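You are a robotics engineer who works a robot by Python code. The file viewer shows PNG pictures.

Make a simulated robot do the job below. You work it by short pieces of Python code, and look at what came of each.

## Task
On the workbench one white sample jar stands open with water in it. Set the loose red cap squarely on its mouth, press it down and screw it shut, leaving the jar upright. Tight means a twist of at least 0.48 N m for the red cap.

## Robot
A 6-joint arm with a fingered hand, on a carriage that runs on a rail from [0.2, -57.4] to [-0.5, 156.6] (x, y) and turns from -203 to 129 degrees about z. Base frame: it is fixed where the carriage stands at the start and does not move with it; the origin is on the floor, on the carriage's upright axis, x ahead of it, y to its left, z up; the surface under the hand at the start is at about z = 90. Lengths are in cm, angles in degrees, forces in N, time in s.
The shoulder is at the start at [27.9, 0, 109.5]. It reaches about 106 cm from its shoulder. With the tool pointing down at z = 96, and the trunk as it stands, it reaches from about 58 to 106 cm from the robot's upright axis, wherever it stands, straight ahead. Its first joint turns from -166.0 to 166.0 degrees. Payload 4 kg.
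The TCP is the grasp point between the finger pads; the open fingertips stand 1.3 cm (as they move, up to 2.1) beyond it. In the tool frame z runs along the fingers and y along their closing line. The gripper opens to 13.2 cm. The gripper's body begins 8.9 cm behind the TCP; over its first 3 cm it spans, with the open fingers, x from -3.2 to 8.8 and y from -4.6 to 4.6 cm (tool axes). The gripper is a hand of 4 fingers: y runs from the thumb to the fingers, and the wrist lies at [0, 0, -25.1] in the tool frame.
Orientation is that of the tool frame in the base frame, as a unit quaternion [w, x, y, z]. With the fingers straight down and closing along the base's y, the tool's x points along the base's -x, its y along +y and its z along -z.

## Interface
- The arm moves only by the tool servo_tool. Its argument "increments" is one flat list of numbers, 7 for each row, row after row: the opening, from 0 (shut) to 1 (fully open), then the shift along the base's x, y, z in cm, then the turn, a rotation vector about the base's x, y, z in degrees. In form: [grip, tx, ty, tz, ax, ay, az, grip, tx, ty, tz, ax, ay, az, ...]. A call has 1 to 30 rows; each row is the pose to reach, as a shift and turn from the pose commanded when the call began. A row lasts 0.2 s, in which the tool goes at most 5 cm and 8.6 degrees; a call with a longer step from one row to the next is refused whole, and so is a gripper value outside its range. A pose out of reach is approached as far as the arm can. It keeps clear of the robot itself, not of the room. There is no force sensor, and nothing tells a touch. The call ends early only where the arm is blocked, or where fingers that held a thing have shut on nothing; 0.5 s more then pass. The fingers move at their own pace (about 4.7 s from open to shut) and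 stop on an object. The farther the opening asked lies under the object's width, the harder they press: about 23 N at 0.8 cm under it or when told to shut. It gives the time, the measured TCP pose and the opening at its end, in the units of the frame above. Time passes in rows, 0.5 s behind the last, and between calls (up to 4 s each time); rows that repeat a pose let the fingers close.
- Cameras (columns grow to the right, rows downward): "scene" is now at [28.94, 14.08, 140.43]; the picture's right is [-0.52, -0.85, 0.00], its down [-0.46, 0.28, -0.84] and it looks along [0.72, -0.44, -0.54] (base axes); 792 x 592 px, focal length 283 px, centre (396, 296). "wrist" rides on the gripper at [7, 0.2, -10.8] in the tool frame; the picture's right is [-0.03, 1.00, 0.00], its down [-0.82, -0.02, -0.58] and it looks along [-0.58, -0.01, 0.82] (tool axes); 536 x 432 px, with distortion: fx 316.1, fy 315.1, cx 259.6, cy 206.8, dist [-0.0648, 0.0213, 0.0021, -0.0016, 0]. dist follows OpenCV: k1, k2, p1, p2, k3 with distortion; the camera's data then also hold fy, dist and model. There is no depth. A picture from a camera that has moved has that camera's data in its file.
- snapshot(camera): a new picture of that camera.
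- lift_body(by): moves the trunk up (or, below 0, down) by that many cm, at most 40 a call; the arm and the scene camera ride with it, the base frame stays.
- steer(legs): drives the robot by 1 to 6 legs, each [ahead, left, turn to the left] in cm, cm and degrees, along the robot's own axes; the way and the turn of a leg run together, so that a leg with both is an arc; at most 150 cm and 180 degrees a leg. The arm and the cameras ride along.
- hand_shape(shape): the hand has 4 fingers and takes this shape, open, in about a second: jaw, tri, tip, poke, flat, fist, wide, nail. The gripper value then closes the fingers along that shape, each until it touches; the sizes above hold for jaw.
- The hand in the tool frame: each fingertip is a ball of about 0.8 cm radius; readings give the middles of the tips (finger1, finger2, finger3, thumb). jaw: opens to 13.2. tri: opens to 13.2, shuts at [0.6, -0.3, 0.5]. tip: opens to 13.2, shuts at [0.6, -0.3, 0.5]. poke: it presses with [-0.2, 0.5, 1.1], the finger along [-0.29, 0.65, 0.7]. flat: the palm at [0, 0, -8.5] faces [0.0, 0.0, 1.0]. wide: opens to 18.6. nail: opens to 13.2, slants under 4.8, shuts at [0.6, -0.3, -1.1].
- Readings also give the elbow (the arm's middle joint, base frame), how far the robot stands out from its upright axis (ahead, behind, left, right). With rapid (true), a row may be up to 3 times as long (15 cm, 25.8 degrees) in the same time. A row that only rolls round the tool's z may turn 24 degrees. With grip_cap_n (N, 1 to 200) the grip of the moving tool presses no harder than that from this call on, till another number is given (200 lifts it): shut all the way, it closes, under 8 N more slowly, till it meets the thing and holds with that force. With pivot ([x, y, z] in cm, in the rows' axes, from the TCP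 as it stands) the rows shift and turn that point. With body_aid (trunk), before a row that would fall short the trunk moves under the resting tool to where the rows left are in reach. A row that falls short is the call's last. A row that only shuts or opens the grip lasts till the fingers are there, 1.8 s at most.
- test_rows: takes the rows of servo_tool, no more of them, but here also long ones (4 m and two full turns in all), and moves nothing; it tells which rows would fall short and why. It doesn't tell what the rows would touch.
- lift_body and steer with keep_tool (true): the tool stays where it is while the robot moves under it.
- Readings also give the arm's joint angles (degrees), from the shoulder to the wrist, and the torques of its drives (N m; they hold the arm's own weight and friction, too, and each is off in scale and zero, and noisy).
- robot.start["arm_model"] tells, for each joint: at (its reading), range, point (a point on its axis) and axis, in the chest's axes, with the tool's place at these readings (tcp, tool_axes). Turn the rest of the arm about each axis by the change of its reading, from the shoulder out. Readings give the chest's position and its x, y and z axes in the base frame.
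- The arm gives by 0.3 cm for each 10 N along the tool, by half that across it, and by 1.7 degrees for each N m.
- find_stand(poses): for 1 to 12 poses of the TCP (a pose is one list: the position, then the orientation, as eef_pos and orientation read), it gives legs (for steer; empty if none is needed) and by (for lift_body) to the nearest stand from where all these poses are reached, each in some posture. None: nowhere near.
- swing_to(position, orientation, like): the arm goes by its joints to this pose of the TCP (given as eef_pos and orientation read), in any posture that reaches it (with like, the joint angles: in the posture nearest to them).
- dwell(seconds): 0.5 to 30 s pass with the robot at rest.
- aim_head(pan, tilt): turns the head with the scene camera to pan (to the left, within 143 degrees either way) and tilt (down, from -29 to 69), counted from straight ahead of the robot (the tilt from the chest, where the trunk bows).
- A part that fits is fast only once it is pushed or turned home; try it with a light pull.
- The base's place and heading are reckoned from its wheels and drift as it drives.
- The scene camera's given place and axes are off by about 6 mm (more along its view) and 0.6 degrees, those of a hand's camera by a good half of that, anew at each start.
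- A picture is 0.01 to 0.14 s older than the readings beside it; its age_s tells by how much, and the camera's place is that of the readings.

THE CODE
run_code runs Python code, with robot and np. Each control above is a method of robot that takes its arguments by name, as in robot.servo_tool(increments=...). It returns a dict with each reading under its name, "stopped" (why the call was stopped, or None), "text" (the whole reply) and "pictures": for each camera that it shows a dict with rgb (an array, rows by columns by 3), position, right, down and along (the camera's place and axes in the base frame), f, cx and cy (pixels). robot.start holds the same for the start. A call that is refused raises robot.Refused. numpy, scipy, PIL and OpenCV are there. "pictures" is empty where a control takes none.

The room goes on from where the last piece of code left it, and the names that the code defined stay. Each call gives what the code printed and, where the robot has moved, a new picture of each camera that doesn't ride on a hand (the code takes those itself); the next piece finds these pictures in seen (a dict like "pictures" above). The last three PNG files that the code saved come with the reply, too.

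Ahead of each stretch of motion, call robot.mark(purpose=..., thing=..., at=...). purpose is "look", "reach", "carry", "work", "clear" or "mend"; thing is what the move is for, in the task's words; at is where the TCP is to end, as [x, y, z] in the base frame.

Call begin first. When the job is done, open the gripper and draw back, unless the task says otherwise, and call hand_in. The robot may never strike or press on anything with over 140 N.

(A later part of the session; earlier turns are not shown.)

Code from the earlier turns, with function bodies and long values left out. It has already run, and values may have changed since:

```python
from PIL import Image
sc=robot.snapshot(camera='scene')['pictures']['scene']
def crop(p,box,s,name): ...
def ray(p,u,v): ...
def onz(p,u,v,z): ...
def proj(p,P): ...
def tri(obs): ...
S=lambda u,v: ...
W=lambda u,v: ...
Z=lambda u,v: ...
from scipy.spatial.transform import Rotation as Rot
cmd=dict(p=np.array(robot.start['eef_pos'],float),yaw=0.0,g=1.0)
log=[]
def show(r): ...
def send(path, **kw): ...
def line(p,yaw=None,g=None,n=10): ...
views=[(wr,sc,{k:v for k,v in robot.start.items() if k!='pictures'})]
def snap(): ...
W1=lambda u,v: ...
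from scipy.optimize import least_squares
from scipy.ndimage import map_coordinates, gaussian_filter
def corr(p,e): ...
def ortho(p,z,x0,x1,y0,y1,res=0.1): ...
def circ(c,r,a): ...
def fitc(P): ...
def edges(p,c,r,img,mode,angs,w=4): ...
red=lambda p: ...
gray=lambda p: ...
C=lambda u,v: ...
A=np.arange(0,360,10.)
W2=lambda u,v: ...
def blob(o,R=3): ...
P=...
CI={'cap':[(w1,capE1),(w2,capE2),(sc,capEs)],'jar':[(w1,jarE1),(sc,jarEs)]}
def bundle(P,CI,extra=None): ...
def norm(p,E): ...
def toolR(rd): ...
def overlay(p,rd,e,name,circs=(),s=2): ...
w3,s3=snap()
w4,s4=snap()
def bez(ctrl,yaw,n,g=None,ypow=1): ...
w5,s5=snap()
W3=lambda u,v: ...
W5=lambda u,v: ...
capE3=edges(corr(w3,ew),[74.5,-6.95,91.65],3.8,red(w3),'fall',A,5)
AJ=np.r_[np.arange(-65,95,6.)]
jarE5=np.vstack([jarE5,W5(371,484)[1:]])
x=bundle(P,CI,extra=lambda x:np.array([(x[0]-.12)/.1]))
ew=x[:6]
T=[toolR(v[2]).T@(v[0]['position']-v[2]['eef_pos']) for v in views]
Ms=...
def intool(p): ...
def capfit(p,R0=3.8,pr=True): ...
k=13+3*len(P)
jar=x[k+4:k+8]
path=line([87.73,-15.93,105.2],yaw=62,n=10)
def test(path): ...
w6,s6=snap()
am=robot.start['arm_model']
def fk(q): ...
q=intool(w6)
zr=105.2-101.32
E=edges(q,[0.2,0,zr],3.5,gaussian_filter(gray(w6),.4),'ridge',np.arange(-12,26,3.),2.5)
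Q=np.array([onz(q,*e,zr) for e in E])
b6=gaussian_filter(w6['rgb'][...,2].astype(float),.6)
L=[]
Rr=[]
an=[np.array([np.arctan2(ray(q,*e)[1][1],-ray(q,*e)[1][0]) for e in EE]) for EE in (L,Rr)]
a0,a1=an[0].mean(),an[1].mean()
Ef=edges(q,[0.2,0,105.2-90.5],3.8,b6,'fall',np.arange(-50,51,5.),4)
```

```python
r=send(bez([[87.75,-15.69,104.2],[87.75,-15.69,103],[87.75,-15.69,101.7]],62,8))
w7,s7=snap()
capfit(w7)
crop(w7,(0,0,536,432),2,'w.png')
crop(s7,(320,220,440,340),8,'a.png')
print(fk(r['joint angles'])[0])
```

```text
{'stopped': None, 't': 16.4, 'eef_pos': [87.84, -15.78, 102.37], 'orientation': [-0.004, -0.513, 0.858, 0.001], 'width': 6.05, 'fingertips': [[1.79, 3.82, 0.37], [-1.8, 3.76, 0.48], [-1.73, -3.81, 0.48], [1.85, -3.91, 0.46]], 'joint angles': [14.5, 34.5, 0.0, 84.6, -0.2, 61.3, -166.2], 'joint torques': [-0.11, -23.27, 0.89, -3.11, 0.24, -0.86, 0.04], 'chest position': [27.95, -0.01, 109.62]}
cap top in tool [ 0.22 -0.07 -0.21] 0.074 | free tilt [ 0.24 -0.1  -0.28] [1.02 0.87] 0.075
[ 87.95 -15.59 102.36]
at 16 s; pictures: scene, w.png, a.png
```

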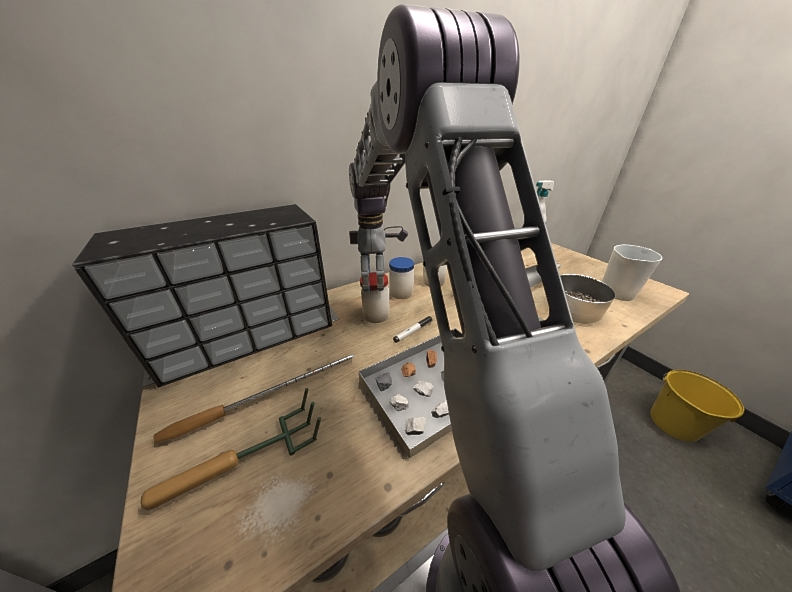

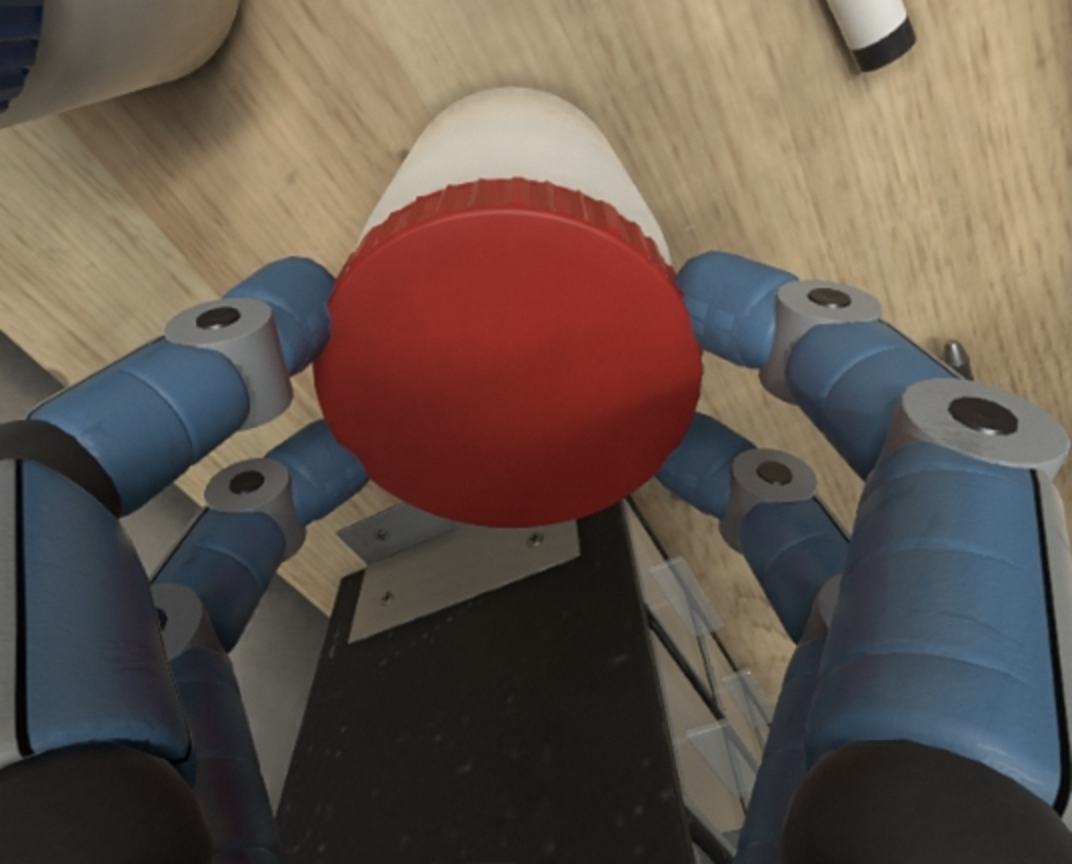

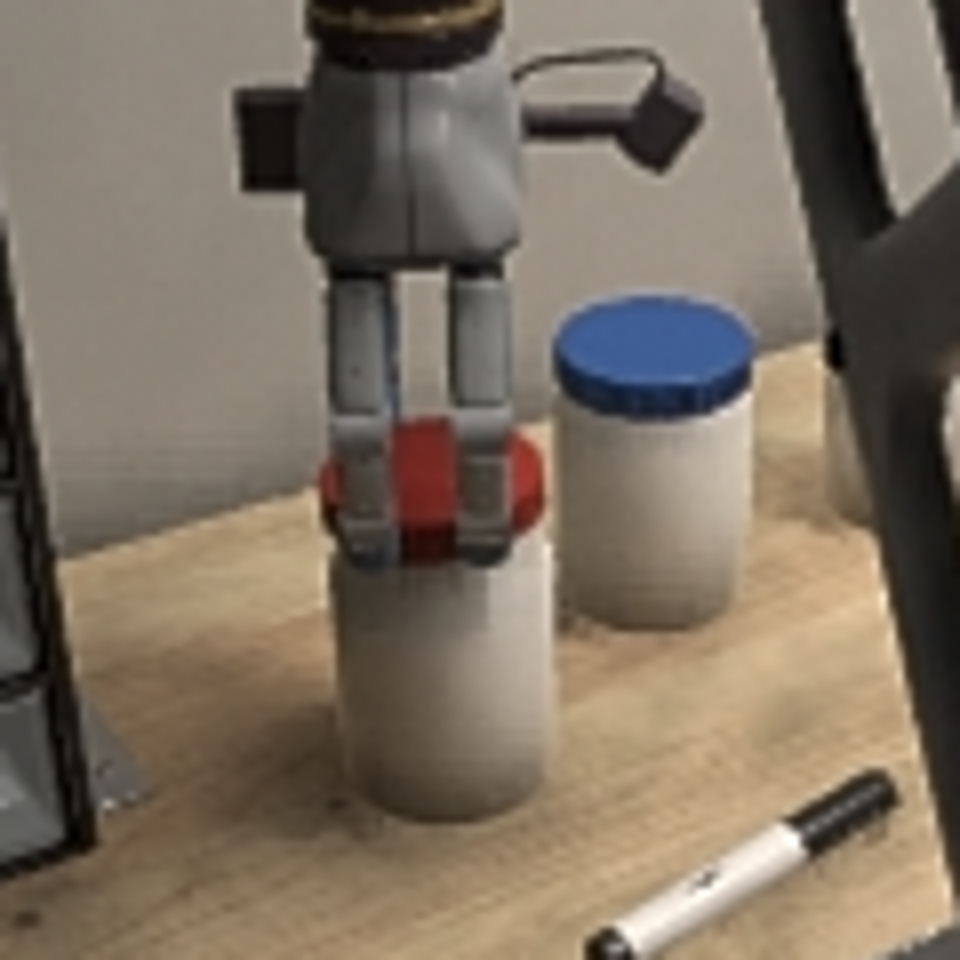

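```python
def sil(p,L0,L1,R0,R1,vs):
    q=intool(p); b=gaussian_filter(p['rgb'][...,2].astype(float),.6); out=[]
    for (a,c,sg) in ((L0,L1,1),(R0,R1,-1)):
        EE=[]
        for v in vs:
            u=a[0]+(c[0]-a[0])*(v-a[1])/(c[1]-a[1]); s=np.arange(u-4,u+4,.1); f=sg*np.gradient(map_coordinates(b,[np.full(len(s),v),s],order=3)); EE.append((s[f.argmax()],v))
        out.append(EE)
    return out
for p,EE,zt_ in ((w6,(L,Rr),0),(w7,sil(w7,(202,82),(186,113),(315,84),(332,121),range(80,113,3)),0)):
    q=corr(p,ew)
    an=[np.array([np.arctan2(ray(q,*e)[1][1],ray(q,*e)[1][0]) for e in E_]) for E_ in EE]
    a0,a1=an[0].mean(),an[1].mean(); D=3.93/np.sin(abs(a1-a0)/2); m=(a0+a1)/2
    J=q['position'][:2]+D*np.array([np.cos(m),np.sin(m)])
    b=gaussian_filter(p['rgb'][...,2].astype(float),.6)
    Ef=edges(q,[*J,90.5],3.93,b,'fall',242+np.arange(-50,51,5.),4)
    qt=intool(p); Mw=np.stack([q['right'],q['down'],q['along']],1); Mt=np.stack([qt['right'],qt['down'],qt['along']],1)
    print('jar world',J,np.degrees([an[0].std(),an[1].std()]),'foot',fitc(np.array([onz(q,*e,90.5) for e in Ef])),'rim in tool',Mt@Mw.T@(np.r_[J,101.32]-q['position'])+qt['position'])
ims=[np.array(Image.fromarray(p['rgb']).crop((130,60,390,280)).resize((1040,880),Image.BICUBIC)) for p in (w6,w7)]
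Image.fromarray(ims[1]).save('w.png')
Image.fromarray(np.clip(128+2*(ims[1].astype(int)-ims[0]),0,255).astype(np.uint8)).save('d.png')
ims=[np.array(Image.fromarray(p['rgb']).crop((352,250,422,328)).resize((560,624),Image.BICUBIC)) for p in (sc,s7)]
Image.fromarray(np.hstack(ims)).save('a.png')
# cap height: near bottom edge in w3 (cap on the bench)
q=intool(w3); o,d=ray(q,248,89.5)
for R in (3.8,3.9): print('bottom z in tool',o[2]+d[2]*((0.2+R-o[0])/d[0]))
```

```text
jar world [ 87.69 -15.97] [0.05 0.12] foot (array([ 87.73, -15.93]), np.float64(3.9461524988143064), np.float64(0.006658510277866153)) rim in tool [-0.06 -0.03  3.91]
jar world [ 87.63 -16.  ] [0.07 0.09] foot (array([ 87.67, -15.97]), np.float64(3.941822806064658), np.float64(0.006588733886394618)) rim in tool [ 0.34 -0.02  1.07]
bottom z in tool 1.1814496384662103
bottom z in tool 0.7964994721856389
at 16 s; pictures: w.png, d.png, a.png
```

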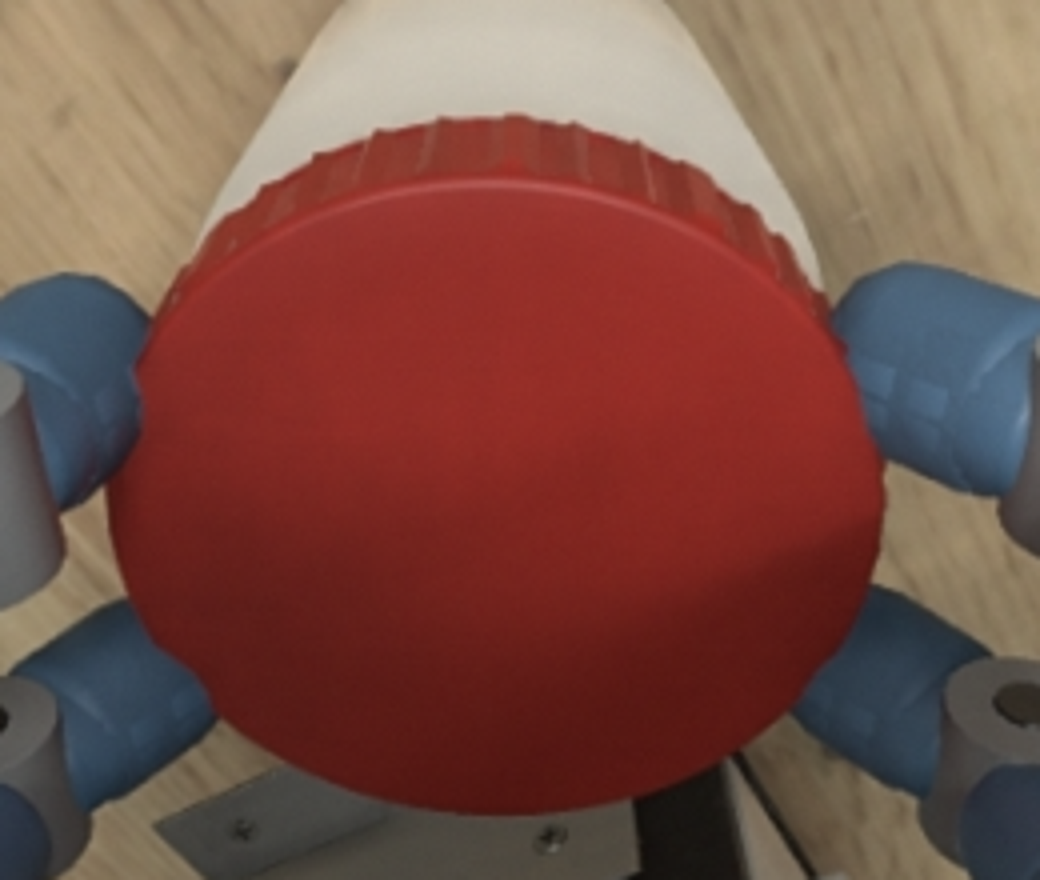

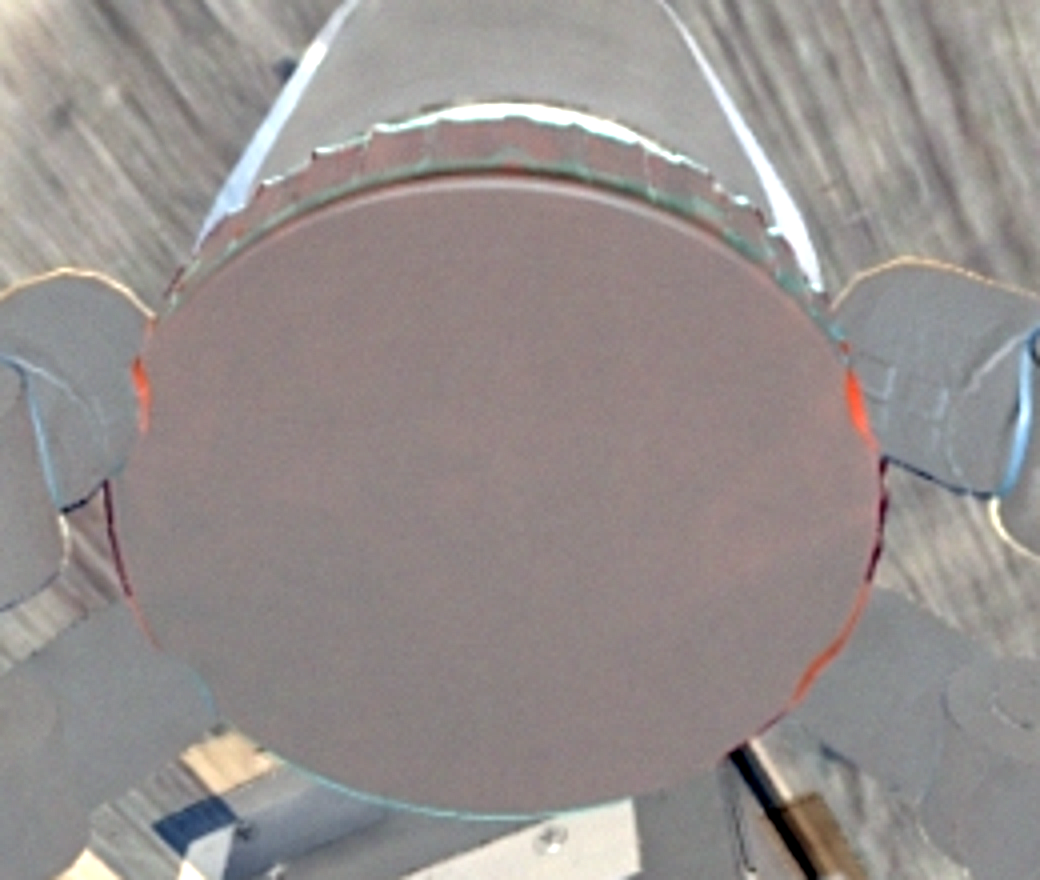

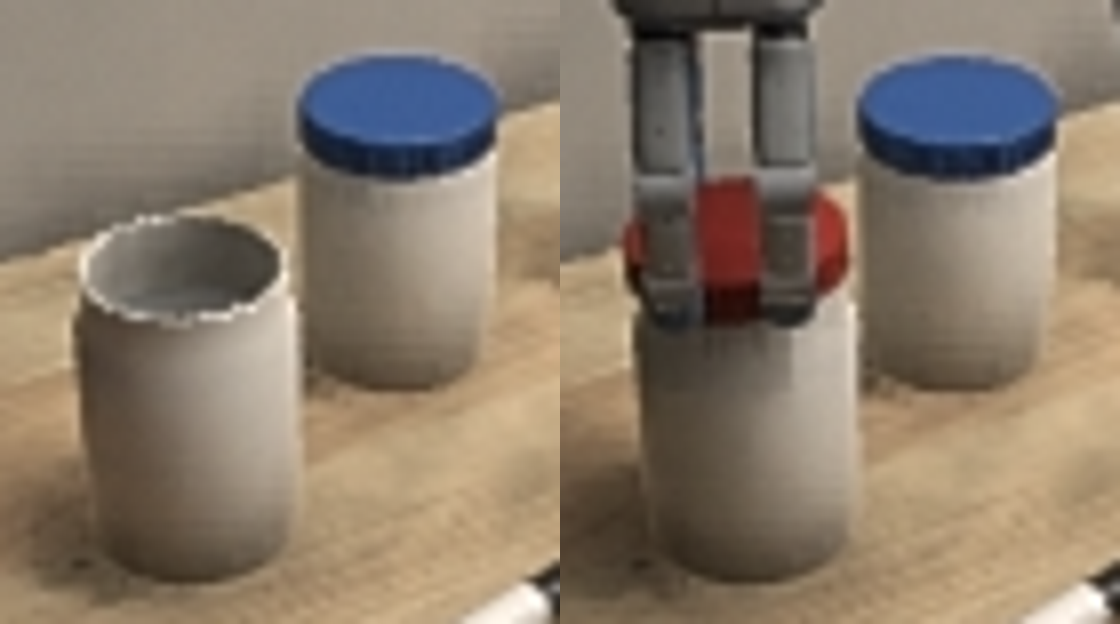

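```python
robot.mark(purpose='mend',thing='red cap',at=[87.67,-15.8,101.6])
r=send([(0,[87.70,-15.73,102.15],62),(0,[87.60,-15.82,102.25],62),(0,[87.56,-15.85,102.2],62),(0,[87.58,-15.84,102.0],62),(0,[87.62,-15.82,101.8],62),(0,[87.66,-15.80,101.6],62)])
w8,s8=snap()
capfit(w8)
crop(w8,(0,0,536,432),2,'w.png')
crop(s8,(320,220,440,340),8,'a.png')
print(fk(r['joint angles'])[0])
```

```text
{'stopped': None, 't': 18.1, 'eef_pos': [87.75, -15.64, 102.24], 'orientation': [-0.003, -0.513, 0.858, 0.001], 'width': 6.05, 'fingertips': [[1.79, 3.82, 0.37], [-1.8, 3.76, 0.48], [-1.73, -3.81, 0.48], [1.85, -3.84, 0.45]], 'joint angles': [14.6, 34.4, 0.0, 84.8, -0.3, 61.0, -166.2], 'joint torques': [1.33, -25.8, 0.79, -4.01, -0.31, -0.58, -0.06], 'chest position': [27.96, 0.0, 109.61]}
cap top in tool [ 0.54 -0.05 -0.46] 0.053 | free tilt [ 0.48 -0.07 -0.3 ] [-1.99  0.22] 0.045
[ 87.92 -15.74 102.34]
at 18 s; pictures: scene, w.png, a.png
```

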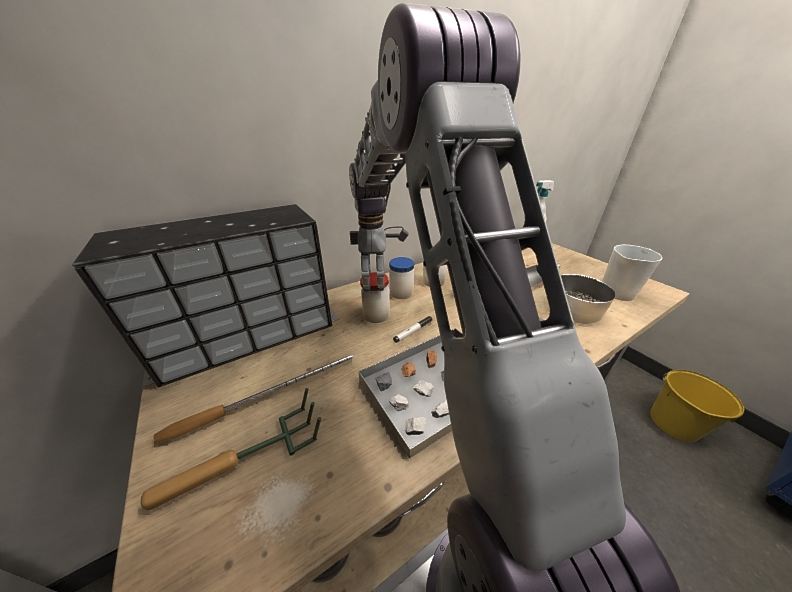

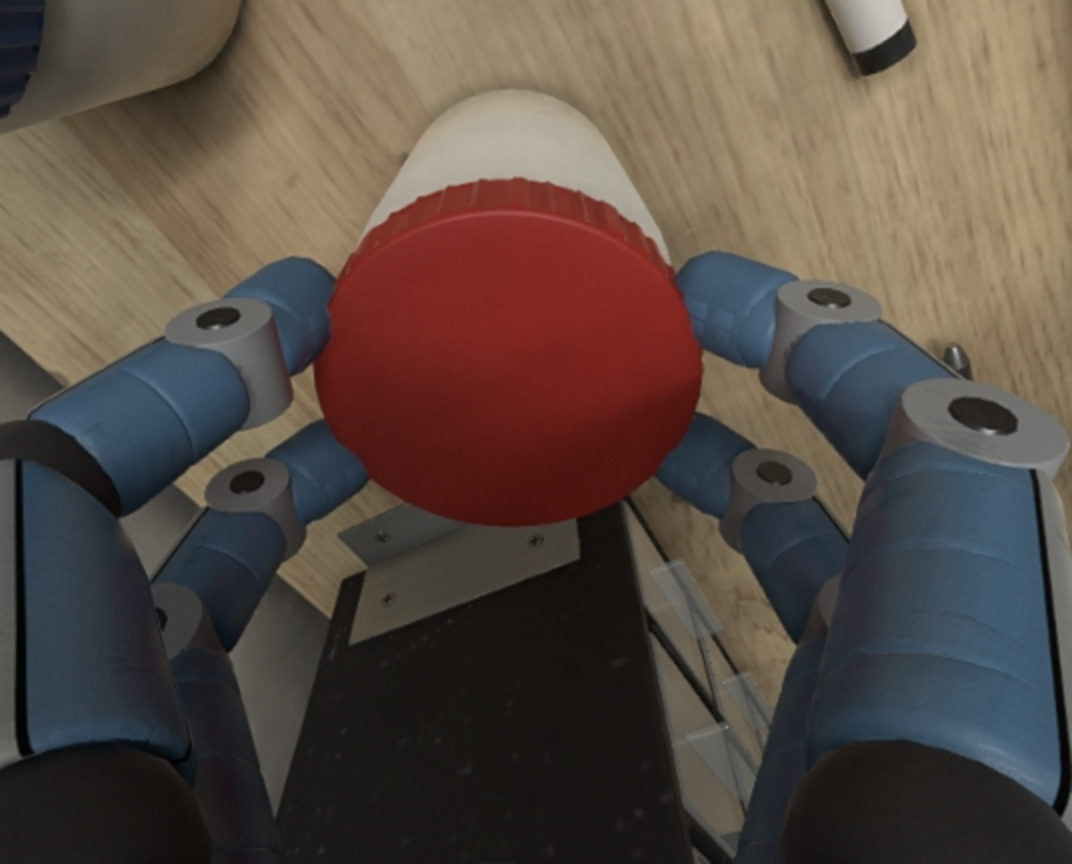

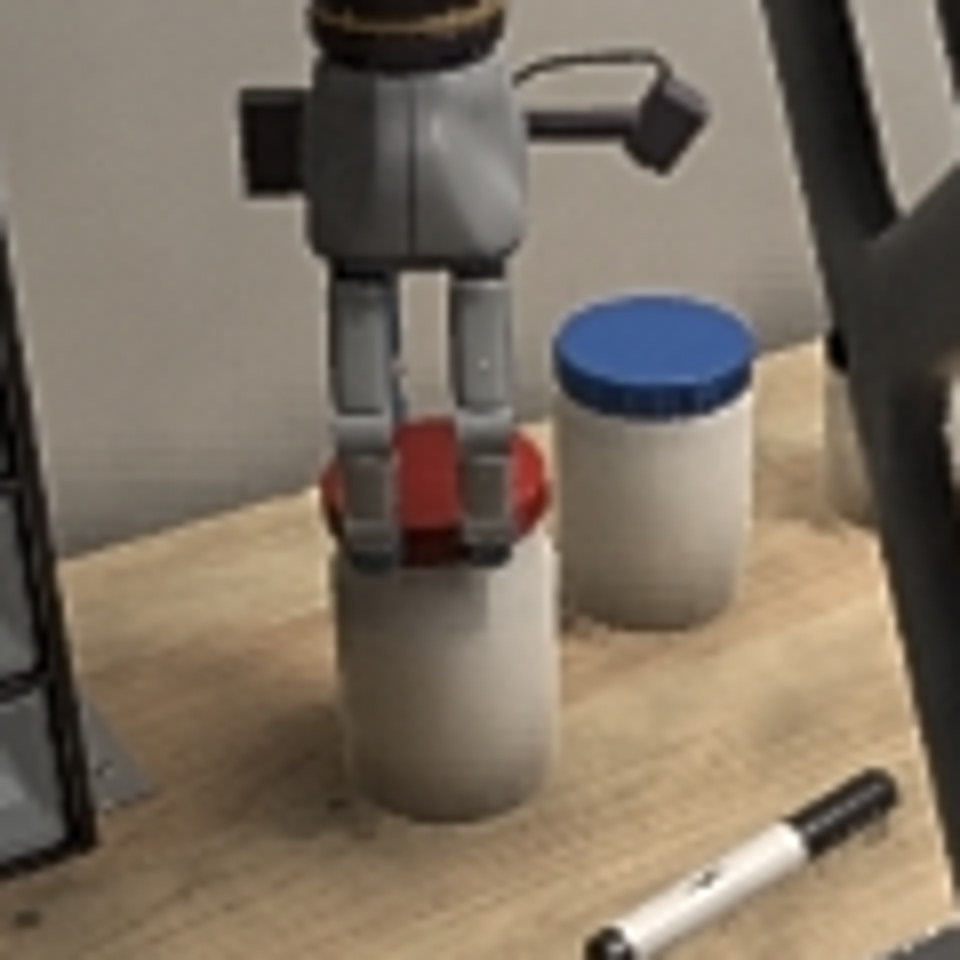

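```python
def vedge(img,u,v0,sg,w=4):
    s=np.arange(v0-w,v0+w,.05); f=sg*np.gradient(map_coordinates(img,[s,np.full(len(s),u)],order=3)); return s[f.argmax()]
def chroma(p):
    a=p['rgb'].astype(float); return gaussian_filter(a[...,0]-a[...,1],.6)
def green(p): return gaussian_filter(p['rgb'][...,1].astype(float),.6)
def capdata(p):
    q=intool(p); c=np.array([.2,-.1,-.2])
    far=edges(q,c,3.8,green(p),'rise',np.r_[np.arange(140,221,5.),96,100,104,258,262,266],6)
    near=edges(q,c,3.75,gaussian_filter(green(p),.5),'ridge',np.arange(-24,25,3.),5)
    bot=edges(q,[.2,-.1,1.2],3.82,green(p),'rise',np.arange(-45,46,1.5),6)
    return q,far,near,bot
def cres(v,D,par):
    q,far,near,bot=D; n=np.array([v[3],v[4],1.]); n/=np.linalg.norm(n); out=[]
    for E,(dz,R,w) in zip((far,near,bot),((0,3.8,1),(0,par[0],1),(1.4,par[1],.4))):
        xy=norm(q,E); d=q['along']+xy[:,:1]*q['right']+xy[:,1:]*q['down']; c=v[:3]+dz*n
        Q=q['position']+d*(((c-q['position'])@n)/(d@n))[:,None]; out.append(w*(np.linalg.norm(Q-c,axis=1)-R))
    return np.concatenate(out)
D5=capdata(w5)
s=least_squares(lambda v:cres(np.r_[v[:3],-.005,0.003],D5,v[3:]),[.2,-.1,-.2,3.75,3.82],loss='soft_l1',f_scale=.01); par=s.x[3:]; print(s.x,s.fun.std())
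def cappose(p):
    D=capdata(p); s=least_squares(cres,[.2,-.1,-.2,0,0],args=(D,par),loss='soft_l1',f_scale=.01); v=s.x
    print('cap top',v[:3],'tilt',np.degrees(v[3:]),'bottom',v[:3]+1.4*np.array([v[3],v[4],1]),'res',round(np.median(abs(s.fun)),3)); return v
for p in (w5,w6,w7,w8): cappose(p)
def jarpose(p,tz):
    q=intool(p); b=gaussian_filter(p['rgb'][...,2].astype(float),.6); zf=tz-90.5
    Ef=edges(q,[.2,0,zf],3.94,b,'fall',np.arange(-50,51,4.),6)
    Q=np.array([onz(q,*e,zf) for e in Ef]); s=least_squares(lambda c:np.linalg.norm(Q[:,:2]-c,axis=1)-3.94,[.2,0],loss='soft_l1',f_scale=.01); cf=s.x
    o=q['position']; v=o[:2]-cf; D=np.linalg.norm(v); a=np.arctan2(v[1],v[0]); da=np.arccos(3.94/D); ES=[]
    for z in np.arange(zf-9,zf-1,.5): ES+=list(edges(q,[*cf,z],3.94,b,'fall',np.degrees([a-da,a+da]),4))
    dS=np.array([ray(q,*e)[1] for e in ES]); dF=np.array([ray(q,*e)[1] for e in Ef])
    def f(v):
        n=np.array([v[2],v[3],1.]); n/=np.linalg.norm(n); c=np.r_[v[:2],zf]; m=np.cross(dS,n); m/=np.linalg.norm(m,axis=1)[:,None]
        Q=o+dF*(((c-o)@n)/(dF@n))[:,None]
        return np.r_[abs(m@(c-o))-3.94,np.linalg.norm(Q-c,axis=1)-3.94]
    s=least_squares(f,[*cf,0,0],loss='soft_l1',f_scale=.01); v=s.x
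    print('jar foot',v[:2],'tilt',np.degrees(v[2:]),'rim',v[:2]-10.82*v[2:],round(zf-10.82,2),'res',round(np.median(abs(s.fun)),3))
for p,tz in ((w6,105.2),(w7,102.37),(w8,102.3)): jarpose(p,tz)
def dif(a,b,box,s,name):
    ims=[np.array(Image.fromarray(p['rgb']).crop(box).resize(((box[2]-box[0])*s,(box[3]-box[1])*s),Image.BICUBIC)).astype(float) for p in (a,b)]
    Image.fromarray(np.clip(128+3*(ims[1]*ims[0].mean()/ims[1].mean()-ims[0]),0,255).astype(np.uint8)).save(name)
dif(s7,s8,(340,230,420,335),8,'a.png'); dif(w7,w8,(100,20,440,330),3,'w.png')
```

```text
[ 0.19 -0.1  -0.2   3.71  3.86] 0.027727540769921195
cap top [ 0.19 -0.12 -0.2 ] tilt [-0.21  0.77] bottom [ 0.19 -0.1   1.2 ] res 0.006
cap top [ 0.21 -0.09 -0.19] tilt [-0.49 -0.07] bottom [ 0.2  -0.09  1.21] res 0.009
cap top [ 0.18 -0.12 -0.28] tilt [1.76 1.29] bottom [ 0.22 -0.08  1.12] res 0.006
cap top [ 0.16 -0.11 -0.26] tilt [2.26 0.61] bottom [ 0.22 -0.09  1.14] res 0.006
jar foot [-0.07 -0.02] tilt [-0.07 -0.02] rim [-0.05 -0.02] 3.88 res 0.003
jar foot [ 0.26 -0.09] tilt [-0.42 -0.4 ] rim [ 0.34 -0.01] 1.05 res 0.004
jar foot [ 0.2  -0.08] tilt [-0.5  -0.26] rim [ 0.29 -0.03] 0.98 res 0.004
at 18 s; pictures: a.png, w.png
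```

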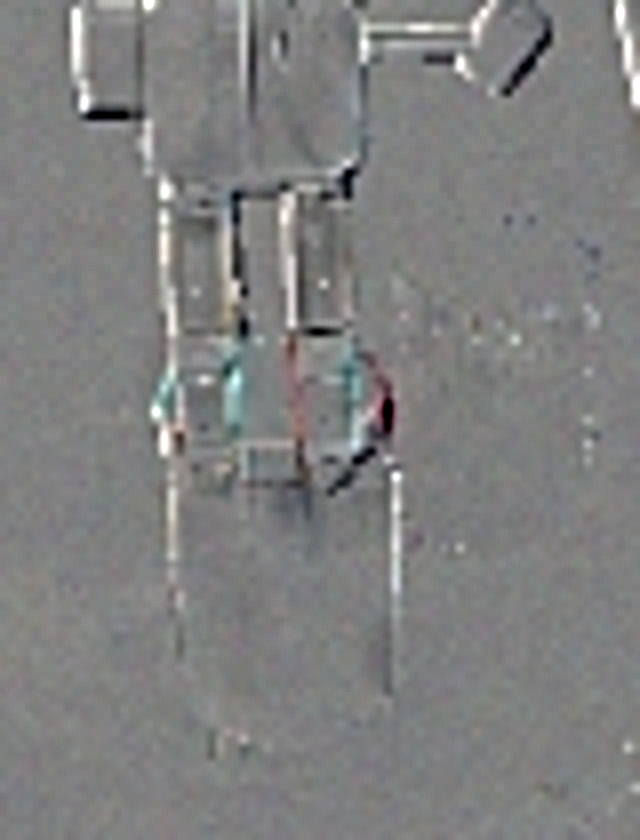

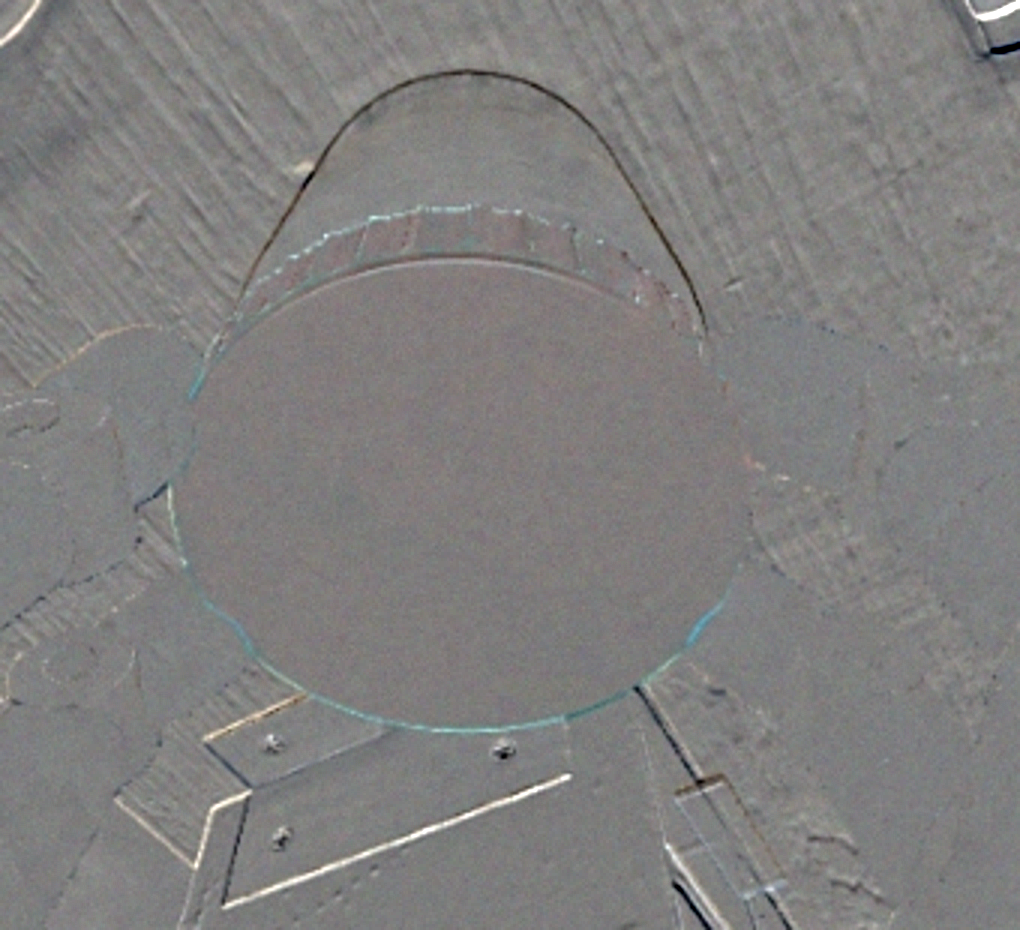

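```python
r=send([(0,[87.66,-15.80,102.1],62),(0,[87.66,-15.80,102.45],62),(0,[87.66,-15.80,102.5],62)])
w9,s9=snap()
print(fk(r['joint angles'])[0])
cappose(w9); jarpose(w9,102.5)
crop(w9,(0,0,536,432),2,'w.png')
```

```text
{'stopped': None, 't': 19.2, 'eef_pos': [87.68, -15.7, 102.64], 'orientation': [0.0, -0.513, 0.858, 0.0], 'width': 6.05, 'fingertips': [[1.8, 3.79, 0.45], [-1.8, 3.76, 0.48], [-1.73, -3.81, 0.48], [1.92, -3.91, 0.57]], 'joint angles': [14.7, 33.9, 0.0, 85.2, 0.0, 60.9, -166.5], 'joint torques': [1.23, -37.9, 0.49, -6.36, -0.13, -0.08, -0.1], 'chest position': [28.0, -0.01, 109.6]}
[ 87.75 -15.69 102.64]
cap top [ 0.19 -0.1  -0.22] tilt [0.26 0.47] bottom [ 0.19 -0.09  1.18] res 0.007
jar foot [ 0.3  -0.12] tilt [ 0.01 -0.02] rim [ 0.3  -0.12] 1.18 res 0.003
at 19 s; pictures: scene, w.png
```

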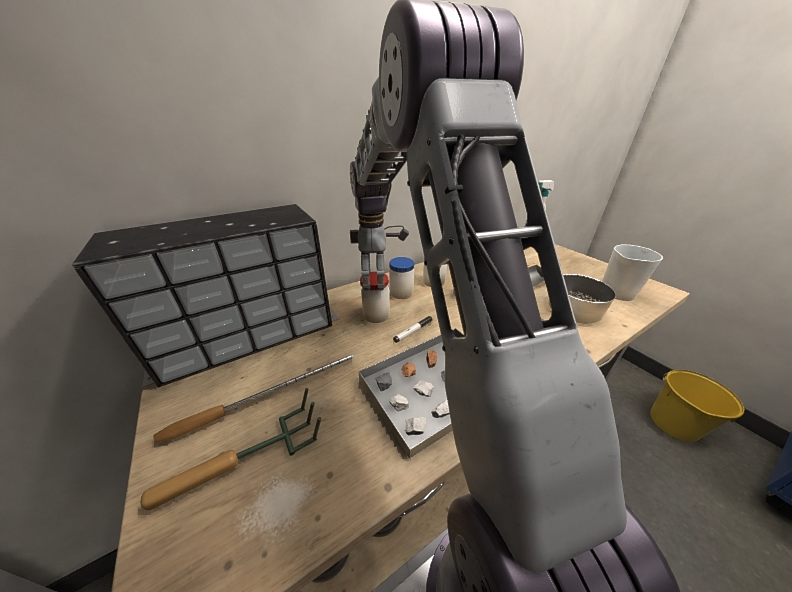

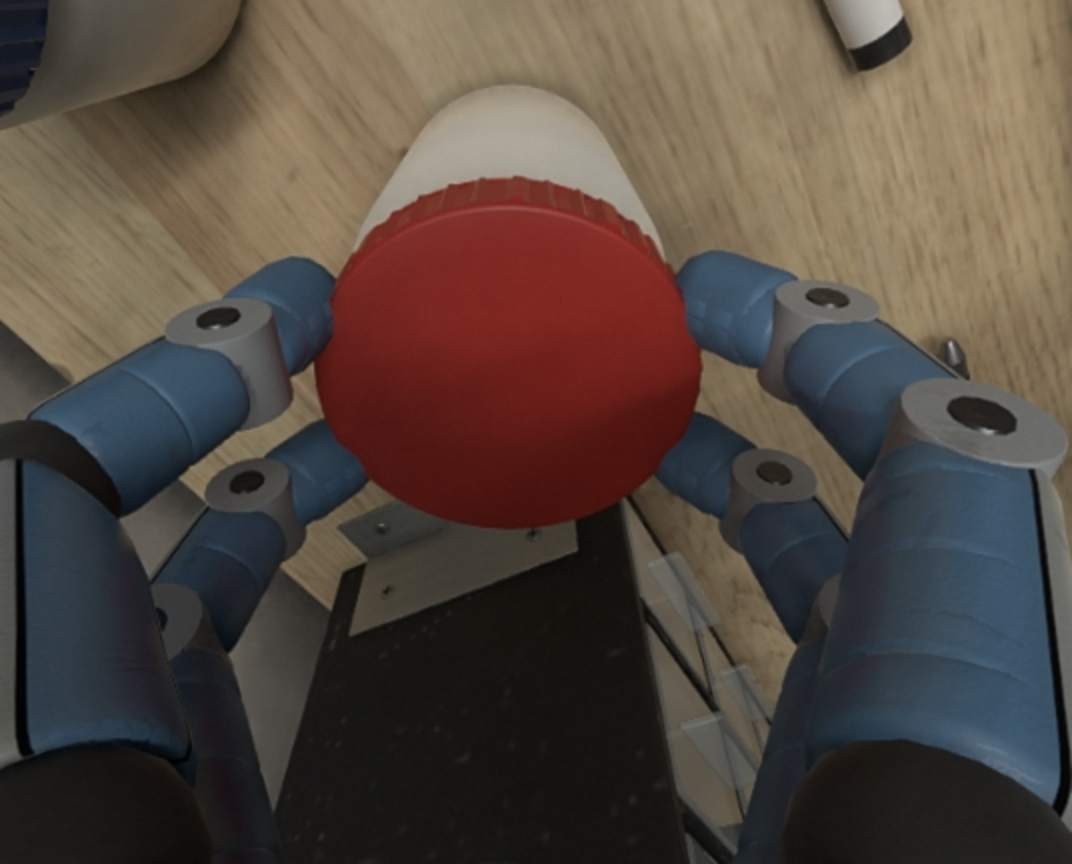

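```python
import io,contextlib
def jarpose2(p,tz):
    b=io.StringIO()
    with contextlib.redirect_stdout(b): jarpose(p,tz)
    t=b.getvalue(); print(t,end=''); return np.array([float(a) for a in t.split('rim [')[1].split(']')[0].split()])
r=send([(0,[87.60,-15.93,102.5],62)])
w10,s10=snap()
print(fk(r['joint angles'])[0])
v=cappose(w10); j=jarpose2(w10,102.6); off=j-(v[:2]+1.4*v[3:]); print('offset',off)
if np.linalg.norm(off-[-.03,0])<.065:
    r=send(line([87.60,-15.93,101.8],n=5))
    w11,s11=snap(); print(fk(r['joint angles'])[0]); cappose(w11); jarpose(w11,r['eef_pos'][2])
crop(views[-1][0],(0,0,536,432),2,'w.png')
crop(views[-1][1],(320,220,440,340),8,'a.png')
```

```text
{'stopped': None, 't': 19.9, 'eef_pos': [87.57, -15.75, 102.65], 'orientation': [0.001, -0.513, 0.858, -0.001], 'width': 6.05, 'fingertips': [[1.8, 3.79, 0.45], [-1.8, 3.76, 0.48], [-1.73, -3.81, 0.48], [1.92, -3.91, 0.57]], 'joint angles': [14.8, 33.7, 0.0, 85.3, 0.0, 60.9, -166.6], 'joint torques': [1.54, -36.63, 0.87, -7.03, -0.18, 0.04, -0.07], 'chest position': [28.0, -0.01, 109.6]}
[ 87.68 -15.78 102.8 ]
cap top [ 0.18 -0.09 -0.21] tilt [0.22 0.27] bottom [ 0.19 -0.08  1.19] res 0.007
jar foot [ 0.15 -0.13] tilt [ 0.04 -0.  ] rim [ 0.14 -0.13] 1.28 res 0.004
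offset [-0.05 -0.05]
{'stopped': None, 't': 21.4, 'eef_pos': [87.69, -15.84, 102.34], 'orientation': [0.002, -0.514, 0.858, 0.005], 'width': 6.05, 'fingertips': [[1.8, 3.79, 0.45], [-1.8, 3.76, 0.48], [-1.73, -3.81, 0.48], [1.92, -3.91, 0.57]], 'joint angles': [15.0, 34.3, 0.0, 84.9, 0.5, 61.0, -167.1], 'joint torques': [1.1, -26.33, 0.7, -3.95, 0.01, -0.62, -0.07], 'chest position': [27.96, -0.01, 109.61]}
[ 87.83 -15.84 102.39]
cap top [ 0.2  -0.1  -0.27] tilt [-1.32  0.95] bottom [ 0.17 -0.08  1.13] res 0.007
jar foot [ 0.14 -0.09] tilt [ 0.44 -0.39] rim [ 0.06 -0.02] 1.02 res 0.004
at 21 s; pictures: scene, w.png, a.png
```

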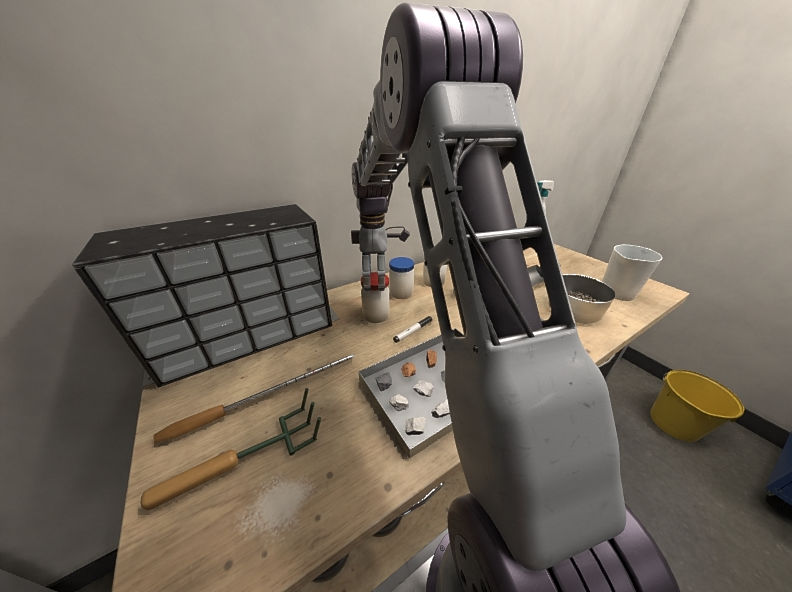

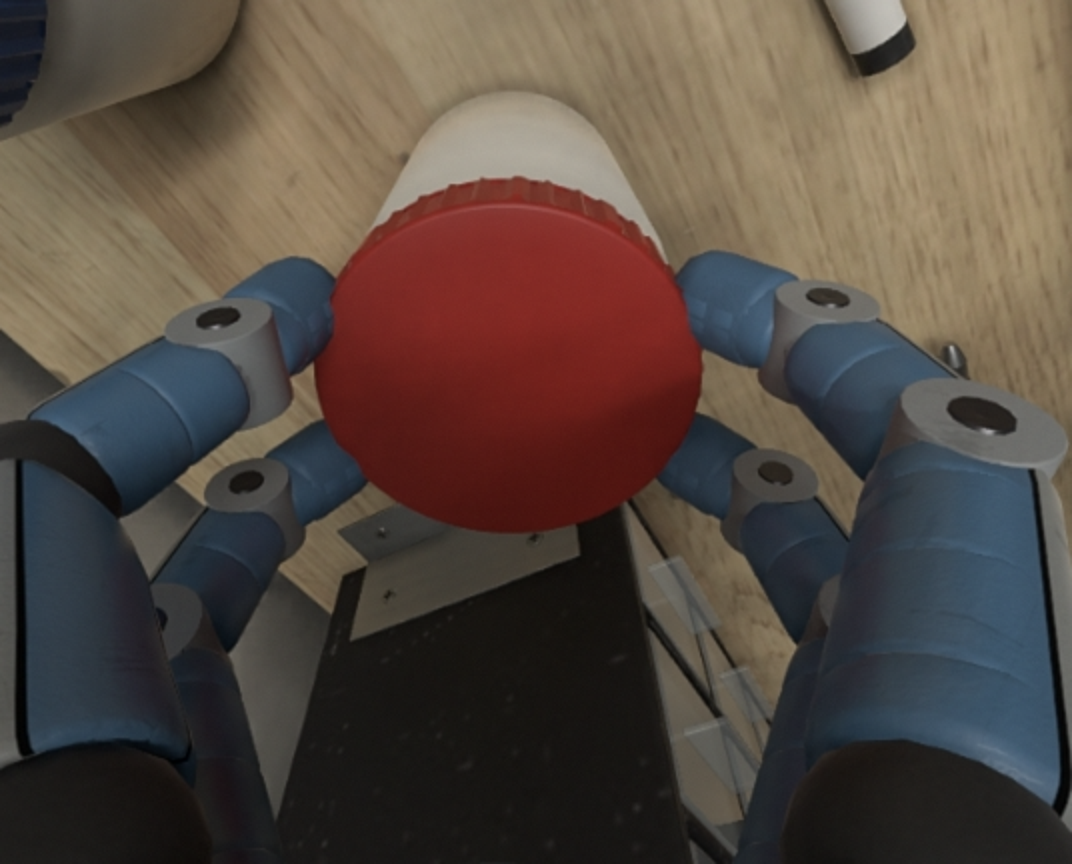

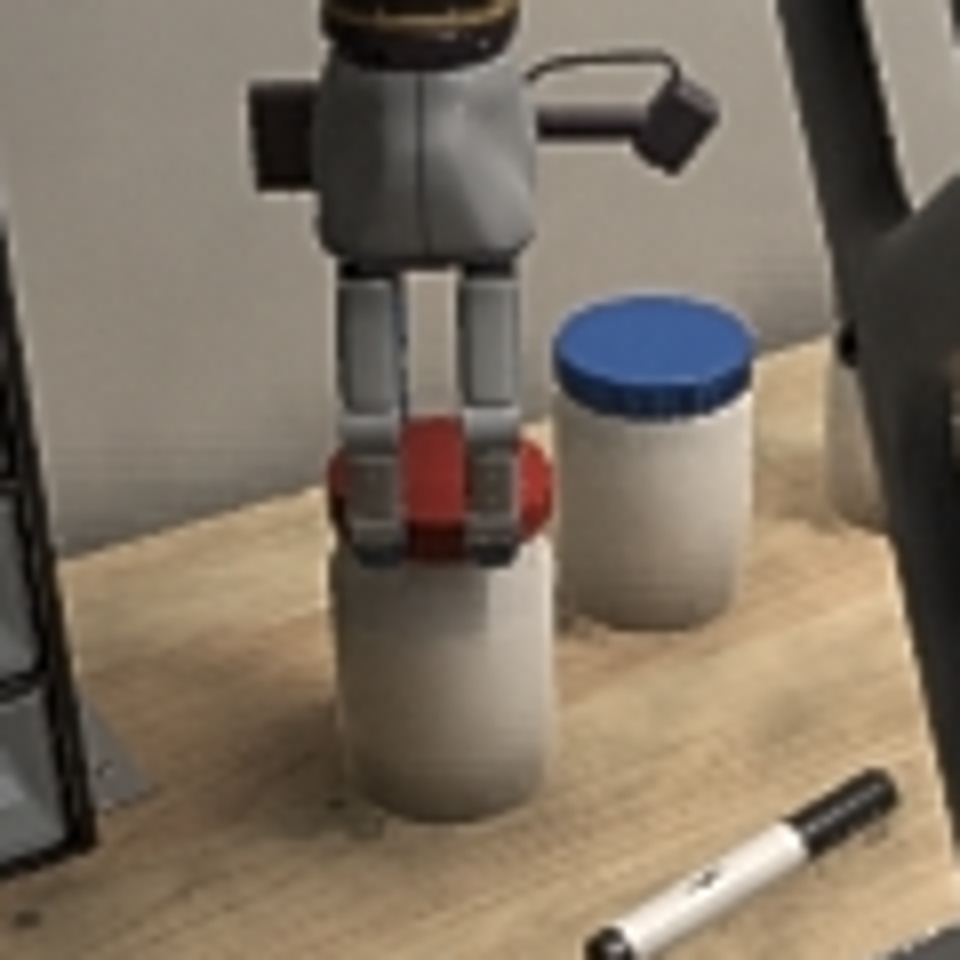

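```python
c=[87.60,-15.81]
r=send([(0,[87.60,-15.93,102.4],62),(0,[87.60,-15.88,102.55],62),(0,[*c,102.55],62),(0,[*c,102.52],62),(0,[*c,102.43],62),(0,[*c,102.25],62),(0,[*c,102.05],62),(0,[*c,101.85],62)])
w12,s12=snap(); print(fk(r['joint angles'])[0]); cappose(w12); jarpose(w12,r['eef_pos'][2])
crop(views[-1][0],(0,0,536,432),2,'w.png')
crop(views[-1][1],(320,220,440,340),8,'a.png')
```

```text
{'stopped': None, 't': 23.5, 'eef_pos': [87.62, -15.83, 101.97], 'orientation': [-0.001, -0.514, 0.858, 0.0], 'width': 6.05, 'fingertips': [[1.8, 3.79, 0.45], [-1.8, 3.76, 0.48], [-1.73, -3.81, 0.48], [1.75, -3.91, 0.49]], 'joint angles': [14.9, 34.2, 0.0, 85.7, 0.0, 60.0, -166.7], 'joint torques': [1.35, -37.29, 0.85, -6.57, -0.23, -0.1, -0.01], 'chest position': [28.0, -0.01, 109.6]}
[ 87.7  -15.9  102.02]
cap top [ 0.17 -0.08 -0.22] tilt [-0.16  0.18] bottom [ 0.17 -0.08  1.18] res 0.007
jar foot [ 0.04 -0.1 ] tilt [-0.18 -0.04] rim [ 0.08 -0.1 ] 0.65 res 0.004
at 23 s; pictures: scene, w.png, a.png
```

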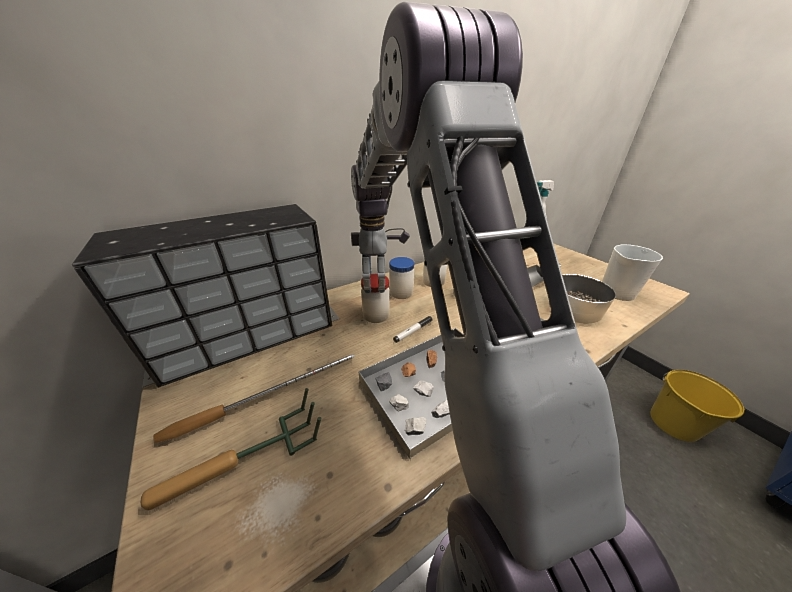

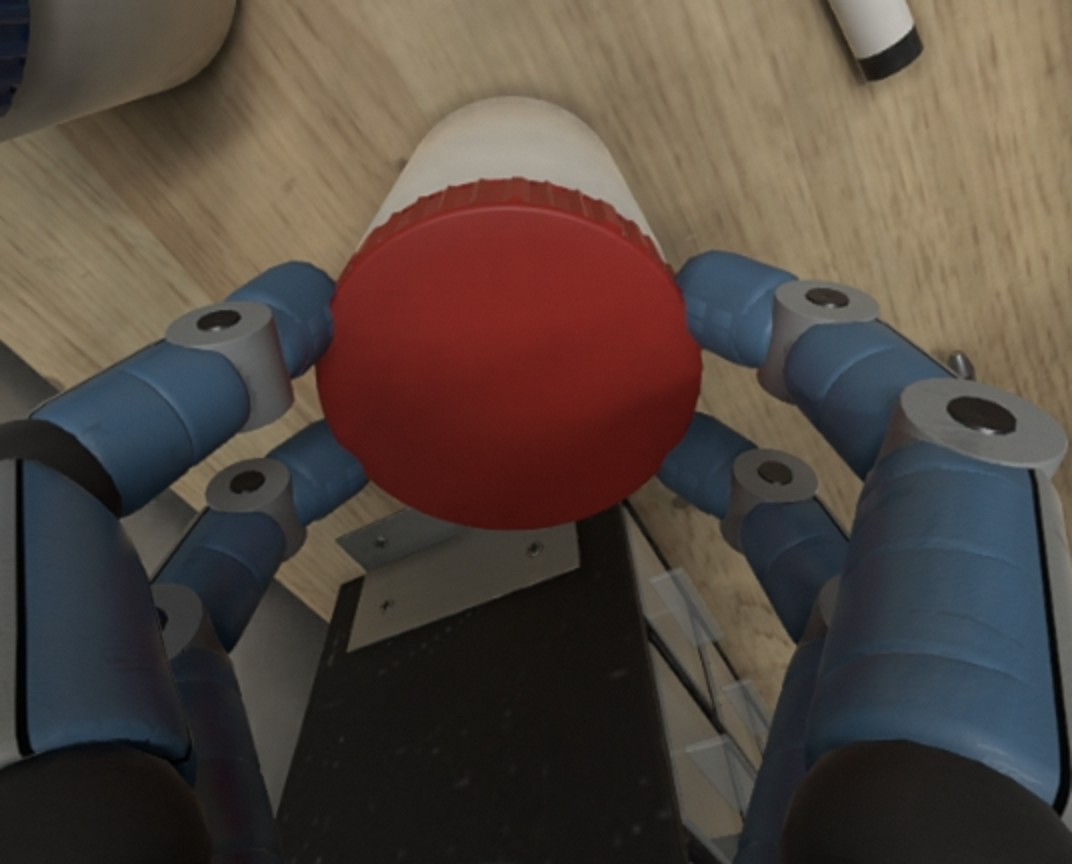

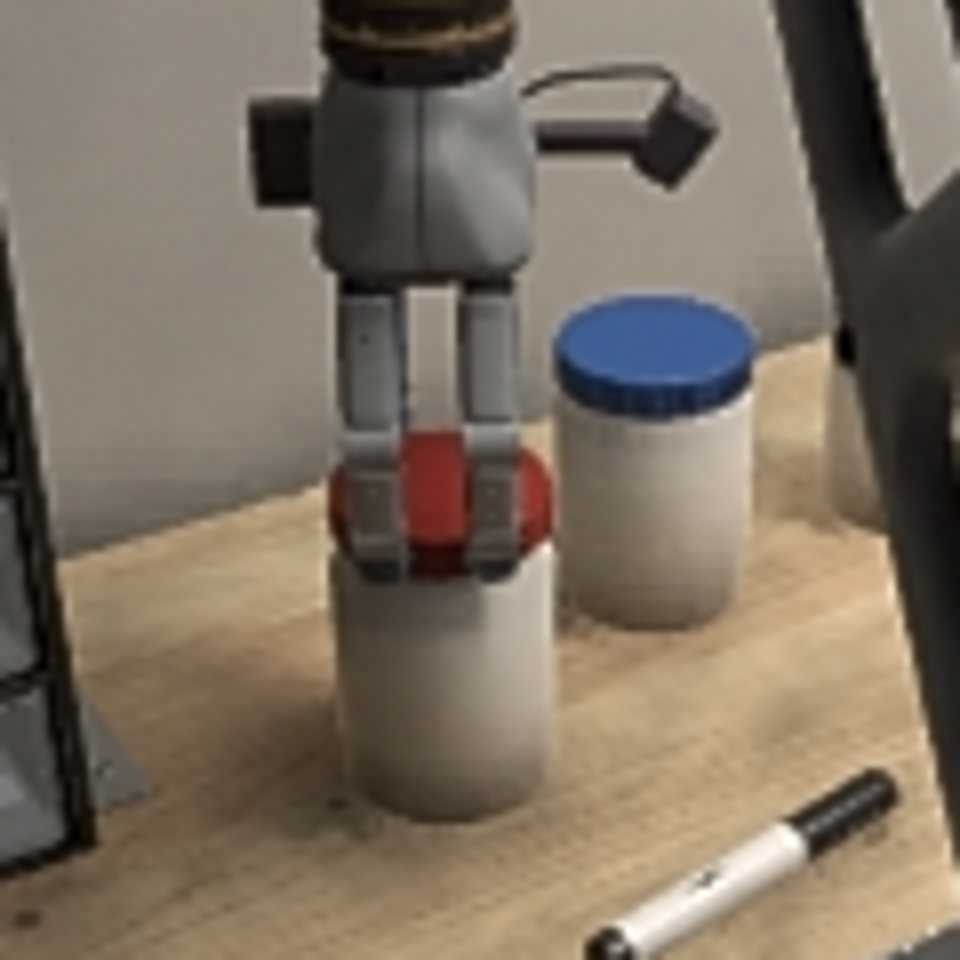

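```python
c=[87.64,-15.77]
robot.mark(purpose='work',thing='red cap',at=[*c,101.0])
r=send(line([*c,101.0],n=4))
def look():
    w,s=snap(); rd=log[-1][1]; print('fk',fk(rd['joint angles'])[0],'cmd',cmd)
    try: cappose(w); jarpose(w,rd['eef_pos'][2])
    except Exception as e: print(e)
    crop(w,(0,0,536,432),2,'w.png'); crop(s,(320,220,440,340),8,'a.png'); return w,s
w13,s13=look()
```

```text
{'stopped': None, 't': 24.8, 'eef_pos': [87.77, -15.79, 101.56], 'orientation': [0.002, -0.514, 0.858, -0.001], 'width': 6.04, 'fingertips': [[1.8, 3.79, 0.45], [-1.8, 3.76, 0.48], [-1.73, -3.81, 0.48], [1.75, -3.91, 0.49]], 'joint angles': [14.7, 34.5, 0.0, 86.0, 0.0, 59.3, -166.6], 'joint torques': [-0.45, -27.57, 0.38, -4.26, 0.24, -0.71, 0.02], 'chest position': [27.96, -0.01, 109.61]}
fk [ 87.81 -15.7  101.51] cmd {'p': array([ 87.64, -15.77, 101.  ]), 'yaw': 62.0, 'g': 0.0}
cap top [ 0.18 -0.08 -0.27] tilt [-0.29  0.5 ] bottom [ 0.17 -0.06  1.13] res 0.007
jar foot [ 0.14 -0.05] tilt [-0.04  0.16] rim [ 0.14 -0.08] 0.24 res 0.003
at 25 s; pictures: scene, w.png, a.png
```

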